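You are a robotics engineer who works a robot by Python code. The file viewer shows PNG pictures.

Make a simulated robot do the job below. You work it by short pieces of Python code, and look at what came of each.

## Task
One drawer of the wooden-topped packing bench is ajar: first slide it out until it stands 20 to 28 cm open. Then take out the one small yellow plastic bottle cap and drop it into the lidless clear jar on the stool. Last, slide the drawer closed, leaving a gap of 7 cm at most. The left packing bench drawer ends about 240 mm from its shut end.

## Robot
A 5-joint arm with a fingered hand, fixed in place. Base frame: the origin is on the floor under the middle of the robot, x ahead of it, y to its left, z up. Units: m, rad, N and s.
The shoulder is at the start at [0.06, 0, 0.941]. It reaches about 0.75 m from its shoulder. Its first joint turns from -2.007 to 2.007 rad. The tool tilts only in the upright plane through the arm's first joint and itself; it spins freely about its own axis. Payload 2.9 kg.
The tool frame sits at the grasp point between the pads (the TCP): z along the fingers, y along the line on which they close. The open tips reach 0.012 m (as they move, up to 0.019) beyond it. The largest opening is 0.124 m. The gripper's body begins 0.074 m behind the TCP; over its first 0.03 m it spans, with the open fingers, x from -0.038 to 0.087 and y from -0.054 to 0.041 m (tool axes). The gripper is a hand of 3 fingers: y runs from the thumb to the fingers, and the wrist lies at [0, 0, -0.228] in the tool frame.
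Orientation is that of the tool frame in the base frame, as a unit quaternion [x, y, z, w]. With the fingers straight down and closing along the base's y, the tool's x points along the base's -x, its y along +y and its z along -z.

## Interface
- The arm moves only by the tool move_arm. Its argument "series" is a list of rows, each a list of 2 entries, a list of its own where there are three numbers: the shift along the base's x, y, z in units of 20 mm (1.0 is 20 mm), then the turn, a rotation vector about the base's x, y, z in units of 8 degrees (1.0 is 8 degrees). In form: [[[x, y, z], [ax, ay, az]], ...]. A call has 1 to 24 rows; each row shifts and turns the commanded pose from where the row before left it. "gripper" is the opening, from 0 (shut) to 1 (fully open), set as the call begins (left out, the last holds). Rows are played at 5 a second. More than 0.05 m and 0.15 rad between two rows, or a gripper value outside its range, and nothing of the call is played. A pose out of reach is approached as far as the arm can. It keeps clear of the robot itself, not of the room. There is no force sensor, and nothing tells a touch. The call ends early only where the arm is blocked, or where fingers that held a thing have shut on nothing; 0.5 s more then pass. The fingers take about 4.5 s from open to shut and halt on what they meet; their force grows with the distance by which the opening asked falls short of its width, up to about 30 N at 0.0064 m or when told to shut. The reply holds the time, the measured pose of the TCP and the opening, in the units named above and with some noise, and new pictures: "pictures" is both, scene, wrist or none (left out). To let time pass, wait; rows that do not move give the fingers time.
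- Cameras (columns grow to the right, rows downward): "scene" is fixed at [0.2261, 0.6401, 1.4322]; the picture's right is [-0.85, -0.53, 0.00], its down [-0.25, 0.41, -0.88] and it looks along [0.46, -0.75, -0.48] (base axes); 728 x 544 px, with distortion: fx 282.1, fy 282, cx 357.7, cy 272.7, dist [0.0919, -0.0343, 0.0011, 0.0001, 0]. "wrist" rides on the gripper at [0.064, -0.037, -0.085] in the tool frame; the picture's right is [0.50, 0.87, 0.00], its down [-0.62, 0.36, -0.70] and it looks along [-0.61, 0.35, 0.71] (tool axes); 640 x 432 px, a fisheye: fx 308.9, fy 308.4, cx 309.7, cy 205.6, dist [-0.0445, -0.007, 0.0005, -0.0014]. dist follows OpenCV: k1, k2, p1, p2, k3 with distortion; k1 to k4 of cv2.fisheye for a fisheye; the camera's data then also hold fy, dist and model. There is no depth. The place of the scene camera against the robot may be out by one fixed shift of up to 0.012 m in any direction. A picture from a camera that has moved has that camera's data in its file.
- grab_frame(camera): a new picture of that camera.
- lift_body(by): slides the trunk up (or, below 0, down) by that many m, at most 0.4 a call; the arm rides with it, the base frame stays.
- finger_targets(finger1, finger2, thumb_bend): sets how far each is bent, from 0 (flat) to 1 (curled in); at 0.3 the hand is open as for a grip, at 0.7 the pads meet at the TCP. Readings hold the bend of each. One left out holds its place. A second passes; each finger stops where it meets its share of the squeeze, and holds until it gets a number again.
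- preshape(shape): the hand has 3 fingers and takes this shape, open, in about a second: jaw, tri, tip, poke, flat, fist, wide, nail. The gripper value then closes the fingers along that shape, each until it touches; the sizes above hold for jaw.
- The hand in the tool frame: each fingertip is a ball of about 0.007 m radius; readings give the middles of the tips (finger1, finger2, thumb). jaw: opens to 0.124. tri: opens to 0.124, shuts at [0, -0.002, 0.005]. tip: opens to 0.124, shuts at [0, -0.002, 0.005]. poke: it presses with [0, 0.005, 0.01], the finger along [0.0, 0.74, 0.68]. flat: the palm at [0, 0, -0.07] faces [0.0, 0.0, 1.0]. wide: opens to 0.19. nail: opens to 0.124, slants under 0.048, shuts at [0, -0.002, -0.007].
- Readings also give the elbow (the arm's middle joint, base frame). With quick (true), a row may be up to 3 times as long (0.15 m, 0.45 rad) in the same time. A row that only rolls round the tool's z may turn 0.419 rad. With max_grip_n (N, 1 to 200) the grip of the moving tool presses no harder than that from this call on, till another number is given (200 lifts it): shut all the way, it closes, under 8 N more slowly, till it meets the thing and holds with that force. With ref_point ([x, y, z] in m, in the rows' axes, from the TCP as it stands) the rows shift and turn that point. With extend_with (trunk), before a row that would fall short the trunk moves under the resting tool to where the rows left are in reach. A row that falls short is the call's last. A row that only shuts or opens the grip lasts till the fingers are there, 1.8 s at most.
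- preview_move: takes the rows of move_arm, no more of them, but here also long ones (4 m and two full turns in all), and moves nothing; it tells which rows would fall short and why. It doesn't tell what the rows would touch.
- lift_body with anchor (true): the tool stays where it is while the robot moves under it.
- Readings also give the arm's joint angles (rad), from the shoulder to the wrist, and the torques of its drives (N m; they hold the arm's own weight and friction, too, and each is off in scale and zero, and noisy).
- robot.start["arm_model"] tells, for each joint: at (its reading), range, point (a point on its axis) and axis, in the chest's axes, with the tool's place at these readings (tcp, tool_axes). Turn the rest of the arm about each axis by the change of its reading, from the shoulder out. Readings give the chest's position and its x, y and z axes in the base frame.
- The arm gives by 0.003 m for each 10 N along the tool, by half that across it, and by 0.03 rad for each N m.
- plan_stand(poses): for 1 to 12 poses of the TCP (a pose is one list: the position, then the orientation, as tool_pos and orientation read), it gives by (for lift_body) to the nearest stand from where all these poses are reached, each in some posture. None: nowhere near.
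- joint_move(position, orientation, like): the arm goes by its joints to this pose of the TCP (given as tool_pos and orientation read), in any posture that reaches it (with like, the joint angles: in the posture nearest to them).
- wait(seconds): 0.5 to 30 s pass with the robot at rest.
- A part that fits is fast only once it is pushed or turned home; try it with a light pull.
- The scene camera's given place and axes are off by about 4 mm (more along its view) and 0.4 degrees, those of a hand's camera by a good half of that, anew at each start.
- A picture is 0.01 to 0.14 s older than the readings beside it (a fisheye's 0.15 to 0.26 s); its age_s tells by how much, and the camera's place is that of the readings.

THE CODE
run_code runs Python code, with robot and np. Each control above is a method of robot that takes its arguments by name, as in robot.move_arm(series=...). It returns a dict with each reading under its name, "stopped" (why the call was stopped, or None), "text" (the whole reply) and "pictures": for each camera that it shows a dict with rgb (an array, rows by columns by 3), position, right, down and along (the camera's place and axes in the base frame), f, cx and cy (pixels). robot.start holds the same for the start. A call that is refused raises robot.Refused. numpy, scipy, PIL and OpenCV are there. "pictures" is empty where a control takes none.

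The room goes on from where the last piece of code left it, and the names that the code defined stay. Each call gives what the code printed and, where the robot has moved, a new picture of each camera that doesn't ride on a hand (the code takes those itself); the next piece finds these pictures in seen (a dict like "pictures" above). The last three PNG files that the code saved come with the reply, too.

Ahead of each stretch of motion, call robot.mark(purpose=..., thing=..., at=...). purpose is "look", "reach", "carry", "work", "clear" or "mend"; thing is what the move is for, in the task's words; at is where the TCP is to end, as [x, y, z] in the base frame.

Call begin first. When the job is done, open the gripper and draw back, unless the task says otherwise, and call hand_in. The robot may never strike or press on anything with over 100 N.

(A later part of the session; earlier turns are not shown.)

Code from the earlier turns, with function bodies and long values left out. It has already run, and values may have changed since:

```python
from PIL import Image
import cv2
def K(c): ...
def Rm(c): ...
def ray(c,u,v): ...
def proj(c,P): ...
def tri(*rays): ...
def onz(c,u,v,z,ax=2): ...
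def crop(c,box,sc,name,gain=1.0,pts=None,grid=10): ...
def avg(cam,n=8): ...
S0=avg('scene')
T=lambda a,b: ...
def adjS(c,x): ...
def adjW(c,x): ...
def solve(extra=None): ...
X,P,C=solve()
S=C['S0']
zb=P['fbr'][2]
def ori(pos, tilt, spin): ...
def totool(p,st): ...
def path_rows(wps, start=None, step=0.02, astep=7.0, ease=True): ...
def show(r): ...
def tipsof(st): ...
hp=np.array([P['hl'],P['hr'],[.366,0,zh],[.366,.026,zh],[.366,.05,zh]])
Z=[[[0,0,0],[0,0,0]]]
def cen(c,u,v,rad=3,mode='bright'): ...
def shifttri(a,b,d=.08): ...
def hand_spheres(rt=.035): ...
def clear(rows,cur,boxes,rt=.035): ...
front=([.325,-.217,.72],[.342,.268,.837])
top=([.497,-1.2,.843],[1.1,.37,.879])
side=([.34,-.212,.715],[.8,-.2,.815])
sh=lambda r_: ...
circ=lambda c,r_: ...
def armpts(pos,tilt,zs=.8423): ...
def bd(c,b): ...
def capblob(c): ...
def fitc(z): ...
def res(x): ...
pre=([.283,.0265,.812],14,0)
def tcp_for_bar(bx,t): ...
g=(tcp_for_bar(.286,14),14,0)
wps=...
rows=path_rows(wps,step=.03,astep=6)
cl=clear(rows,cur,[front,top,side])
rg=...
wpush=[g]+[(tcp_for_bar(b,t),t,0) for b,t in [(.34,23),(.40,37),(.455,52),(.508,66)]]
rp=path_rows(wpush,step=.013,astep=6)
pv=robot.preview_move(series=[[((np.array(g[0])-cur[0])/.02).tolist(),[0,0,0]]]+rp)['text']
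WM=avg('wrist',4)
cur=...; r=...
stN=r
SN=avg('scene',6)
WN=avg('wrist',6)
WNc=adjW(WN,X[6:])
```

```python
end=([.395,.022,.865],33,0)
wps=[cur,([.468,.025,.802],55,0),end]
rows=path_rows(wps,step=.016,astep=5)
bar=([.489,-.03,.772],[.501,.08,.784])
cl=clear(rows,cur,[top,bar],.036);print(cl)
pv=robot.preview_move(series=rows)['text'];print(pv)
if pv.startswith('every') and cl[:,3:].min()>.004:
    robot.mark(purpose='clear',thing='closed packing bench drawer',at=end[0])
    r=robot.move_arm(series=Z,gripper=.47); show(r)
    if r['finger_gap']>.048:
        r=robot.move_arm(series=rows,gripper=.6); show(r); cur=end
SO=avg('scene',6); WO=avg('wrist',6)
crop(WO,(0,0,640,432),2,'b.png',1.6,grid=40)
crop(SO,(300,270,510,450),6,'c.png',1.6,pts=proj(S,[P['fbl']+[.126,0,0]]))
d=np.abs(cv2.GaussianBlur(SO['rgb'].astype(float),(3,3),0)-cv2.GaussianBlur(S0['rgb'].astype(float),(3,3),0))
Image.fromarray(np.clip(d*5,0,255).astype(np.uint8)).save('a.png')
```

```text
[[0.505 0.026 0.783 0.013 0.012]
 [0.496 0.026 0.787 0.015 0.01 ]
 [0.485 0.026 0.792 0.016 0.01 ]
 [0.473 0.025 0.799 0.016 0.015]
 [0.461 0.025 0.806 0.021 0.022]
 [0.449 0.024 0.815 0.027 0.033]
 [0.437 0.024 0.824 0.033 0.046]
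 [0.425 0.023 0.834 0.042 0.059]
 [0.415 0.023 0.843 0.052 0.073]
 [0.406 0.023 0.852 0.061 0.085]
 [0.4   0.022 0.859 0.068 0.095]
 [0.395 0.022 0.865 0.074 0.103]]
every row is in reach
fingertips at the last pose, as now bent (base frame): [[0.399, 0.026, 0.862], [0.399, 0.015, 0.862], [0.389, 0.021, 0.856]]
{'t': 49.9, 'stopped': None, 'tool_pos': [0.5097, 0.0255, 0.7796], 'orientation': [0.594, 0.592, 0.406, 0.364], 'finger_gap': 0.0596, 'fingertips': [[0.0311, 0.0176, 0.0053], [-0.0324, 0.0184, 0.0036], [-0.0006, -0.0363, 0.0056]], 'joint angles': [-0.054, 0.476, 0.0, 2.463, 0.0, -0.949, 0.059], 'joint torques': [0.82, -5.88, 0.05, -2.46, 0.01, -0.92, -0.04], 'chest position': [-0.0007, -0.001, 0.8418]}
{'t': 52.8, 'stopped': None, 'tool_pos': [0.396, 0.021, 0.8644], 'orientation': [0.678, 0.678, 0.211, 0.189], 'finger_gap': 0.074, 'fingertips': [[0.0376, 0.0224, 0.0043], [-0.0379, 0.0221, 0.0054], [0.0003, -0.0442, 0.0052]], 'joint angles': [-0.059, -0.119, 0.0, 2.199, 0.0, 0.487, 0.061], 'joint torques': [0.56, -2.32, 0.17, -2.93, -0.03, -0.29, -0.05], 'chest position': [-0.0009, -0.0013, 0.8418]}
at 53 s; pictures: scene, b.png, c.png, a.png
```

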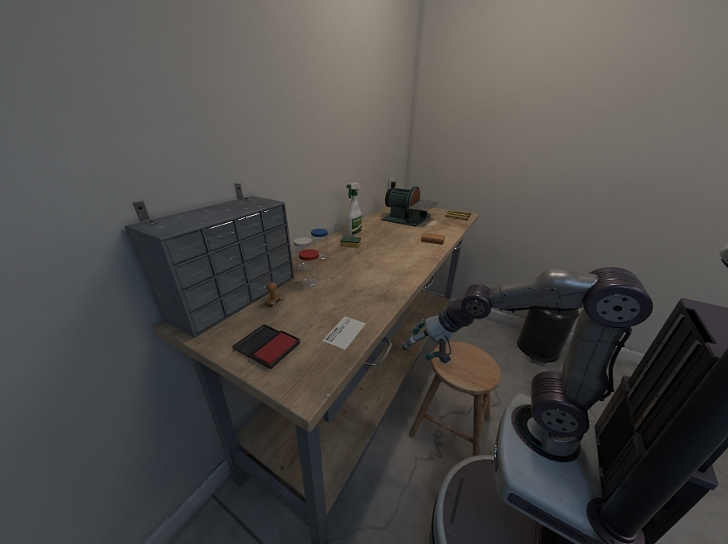

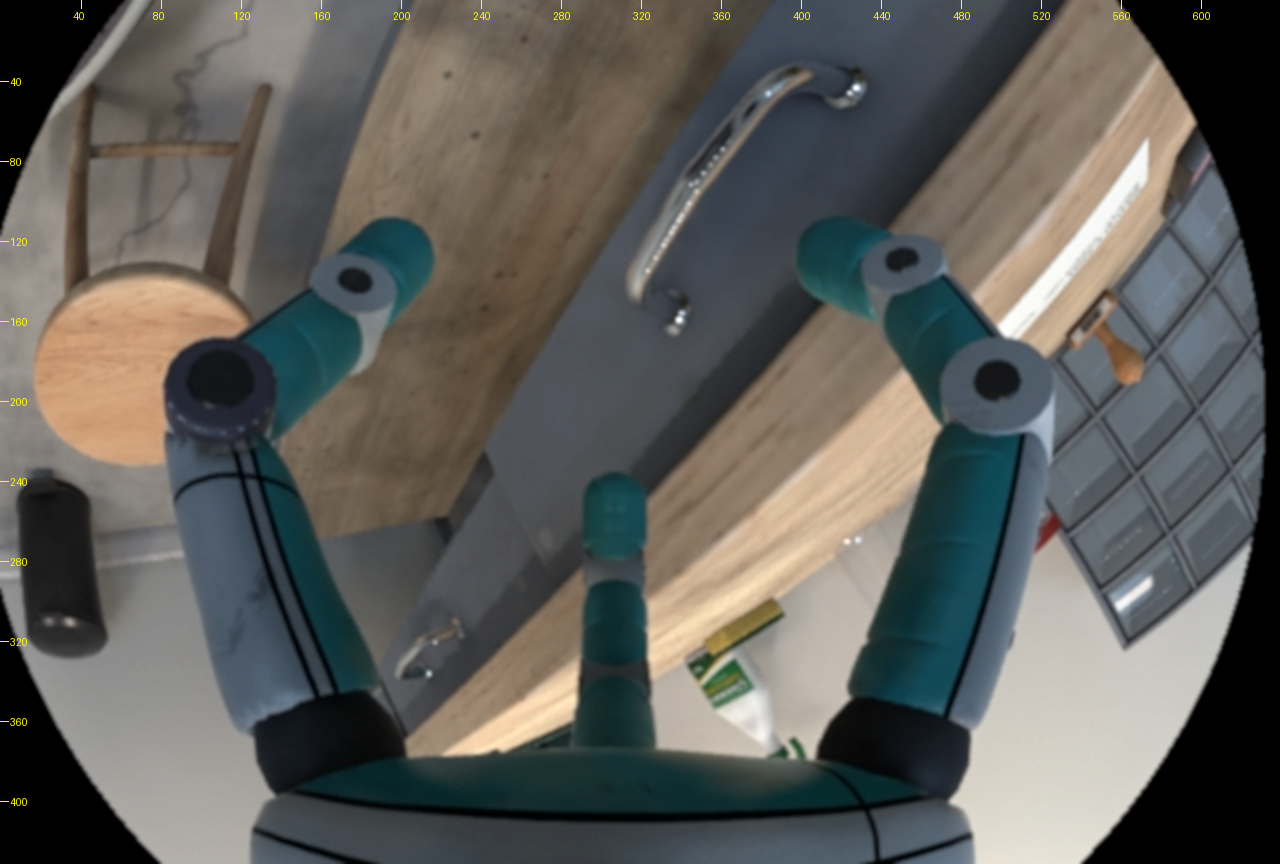

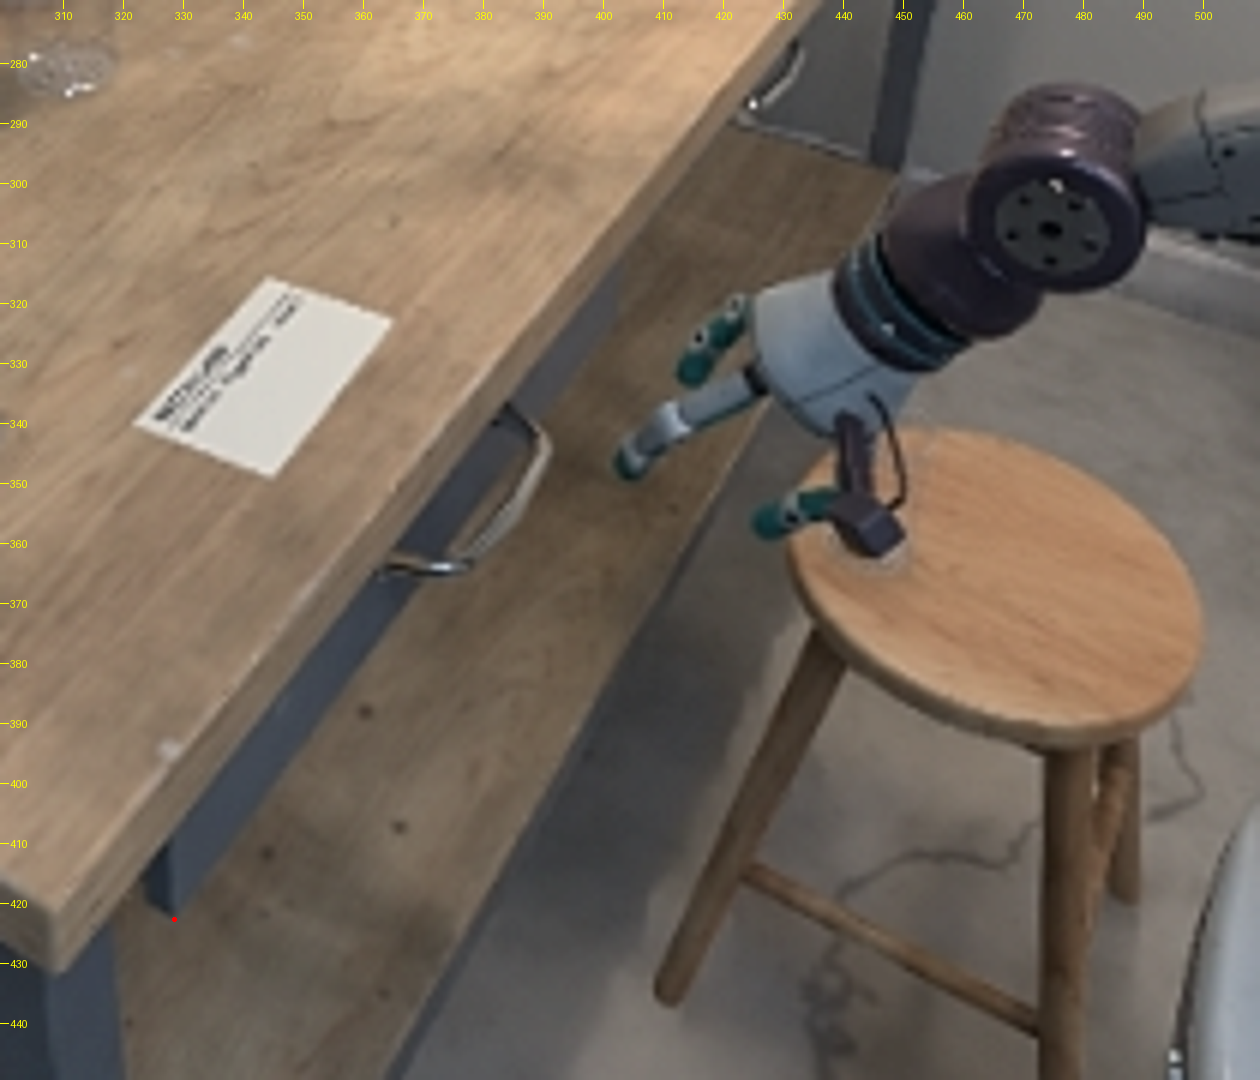

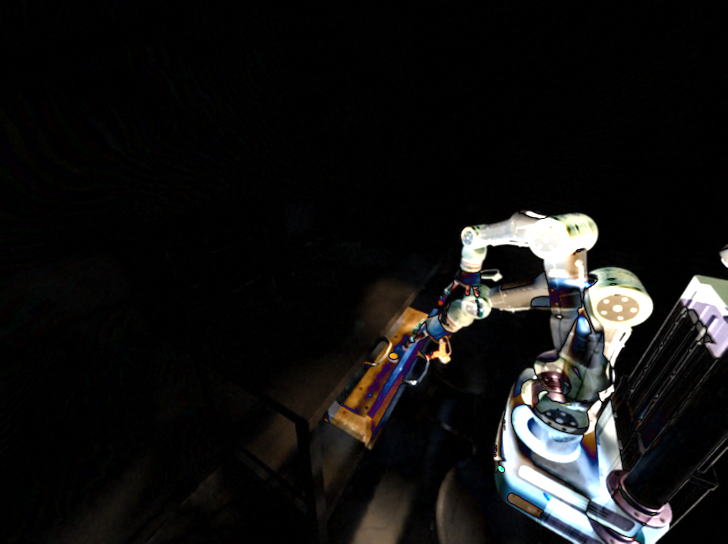

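Request:
hand_in()

```text
Handed in.
```

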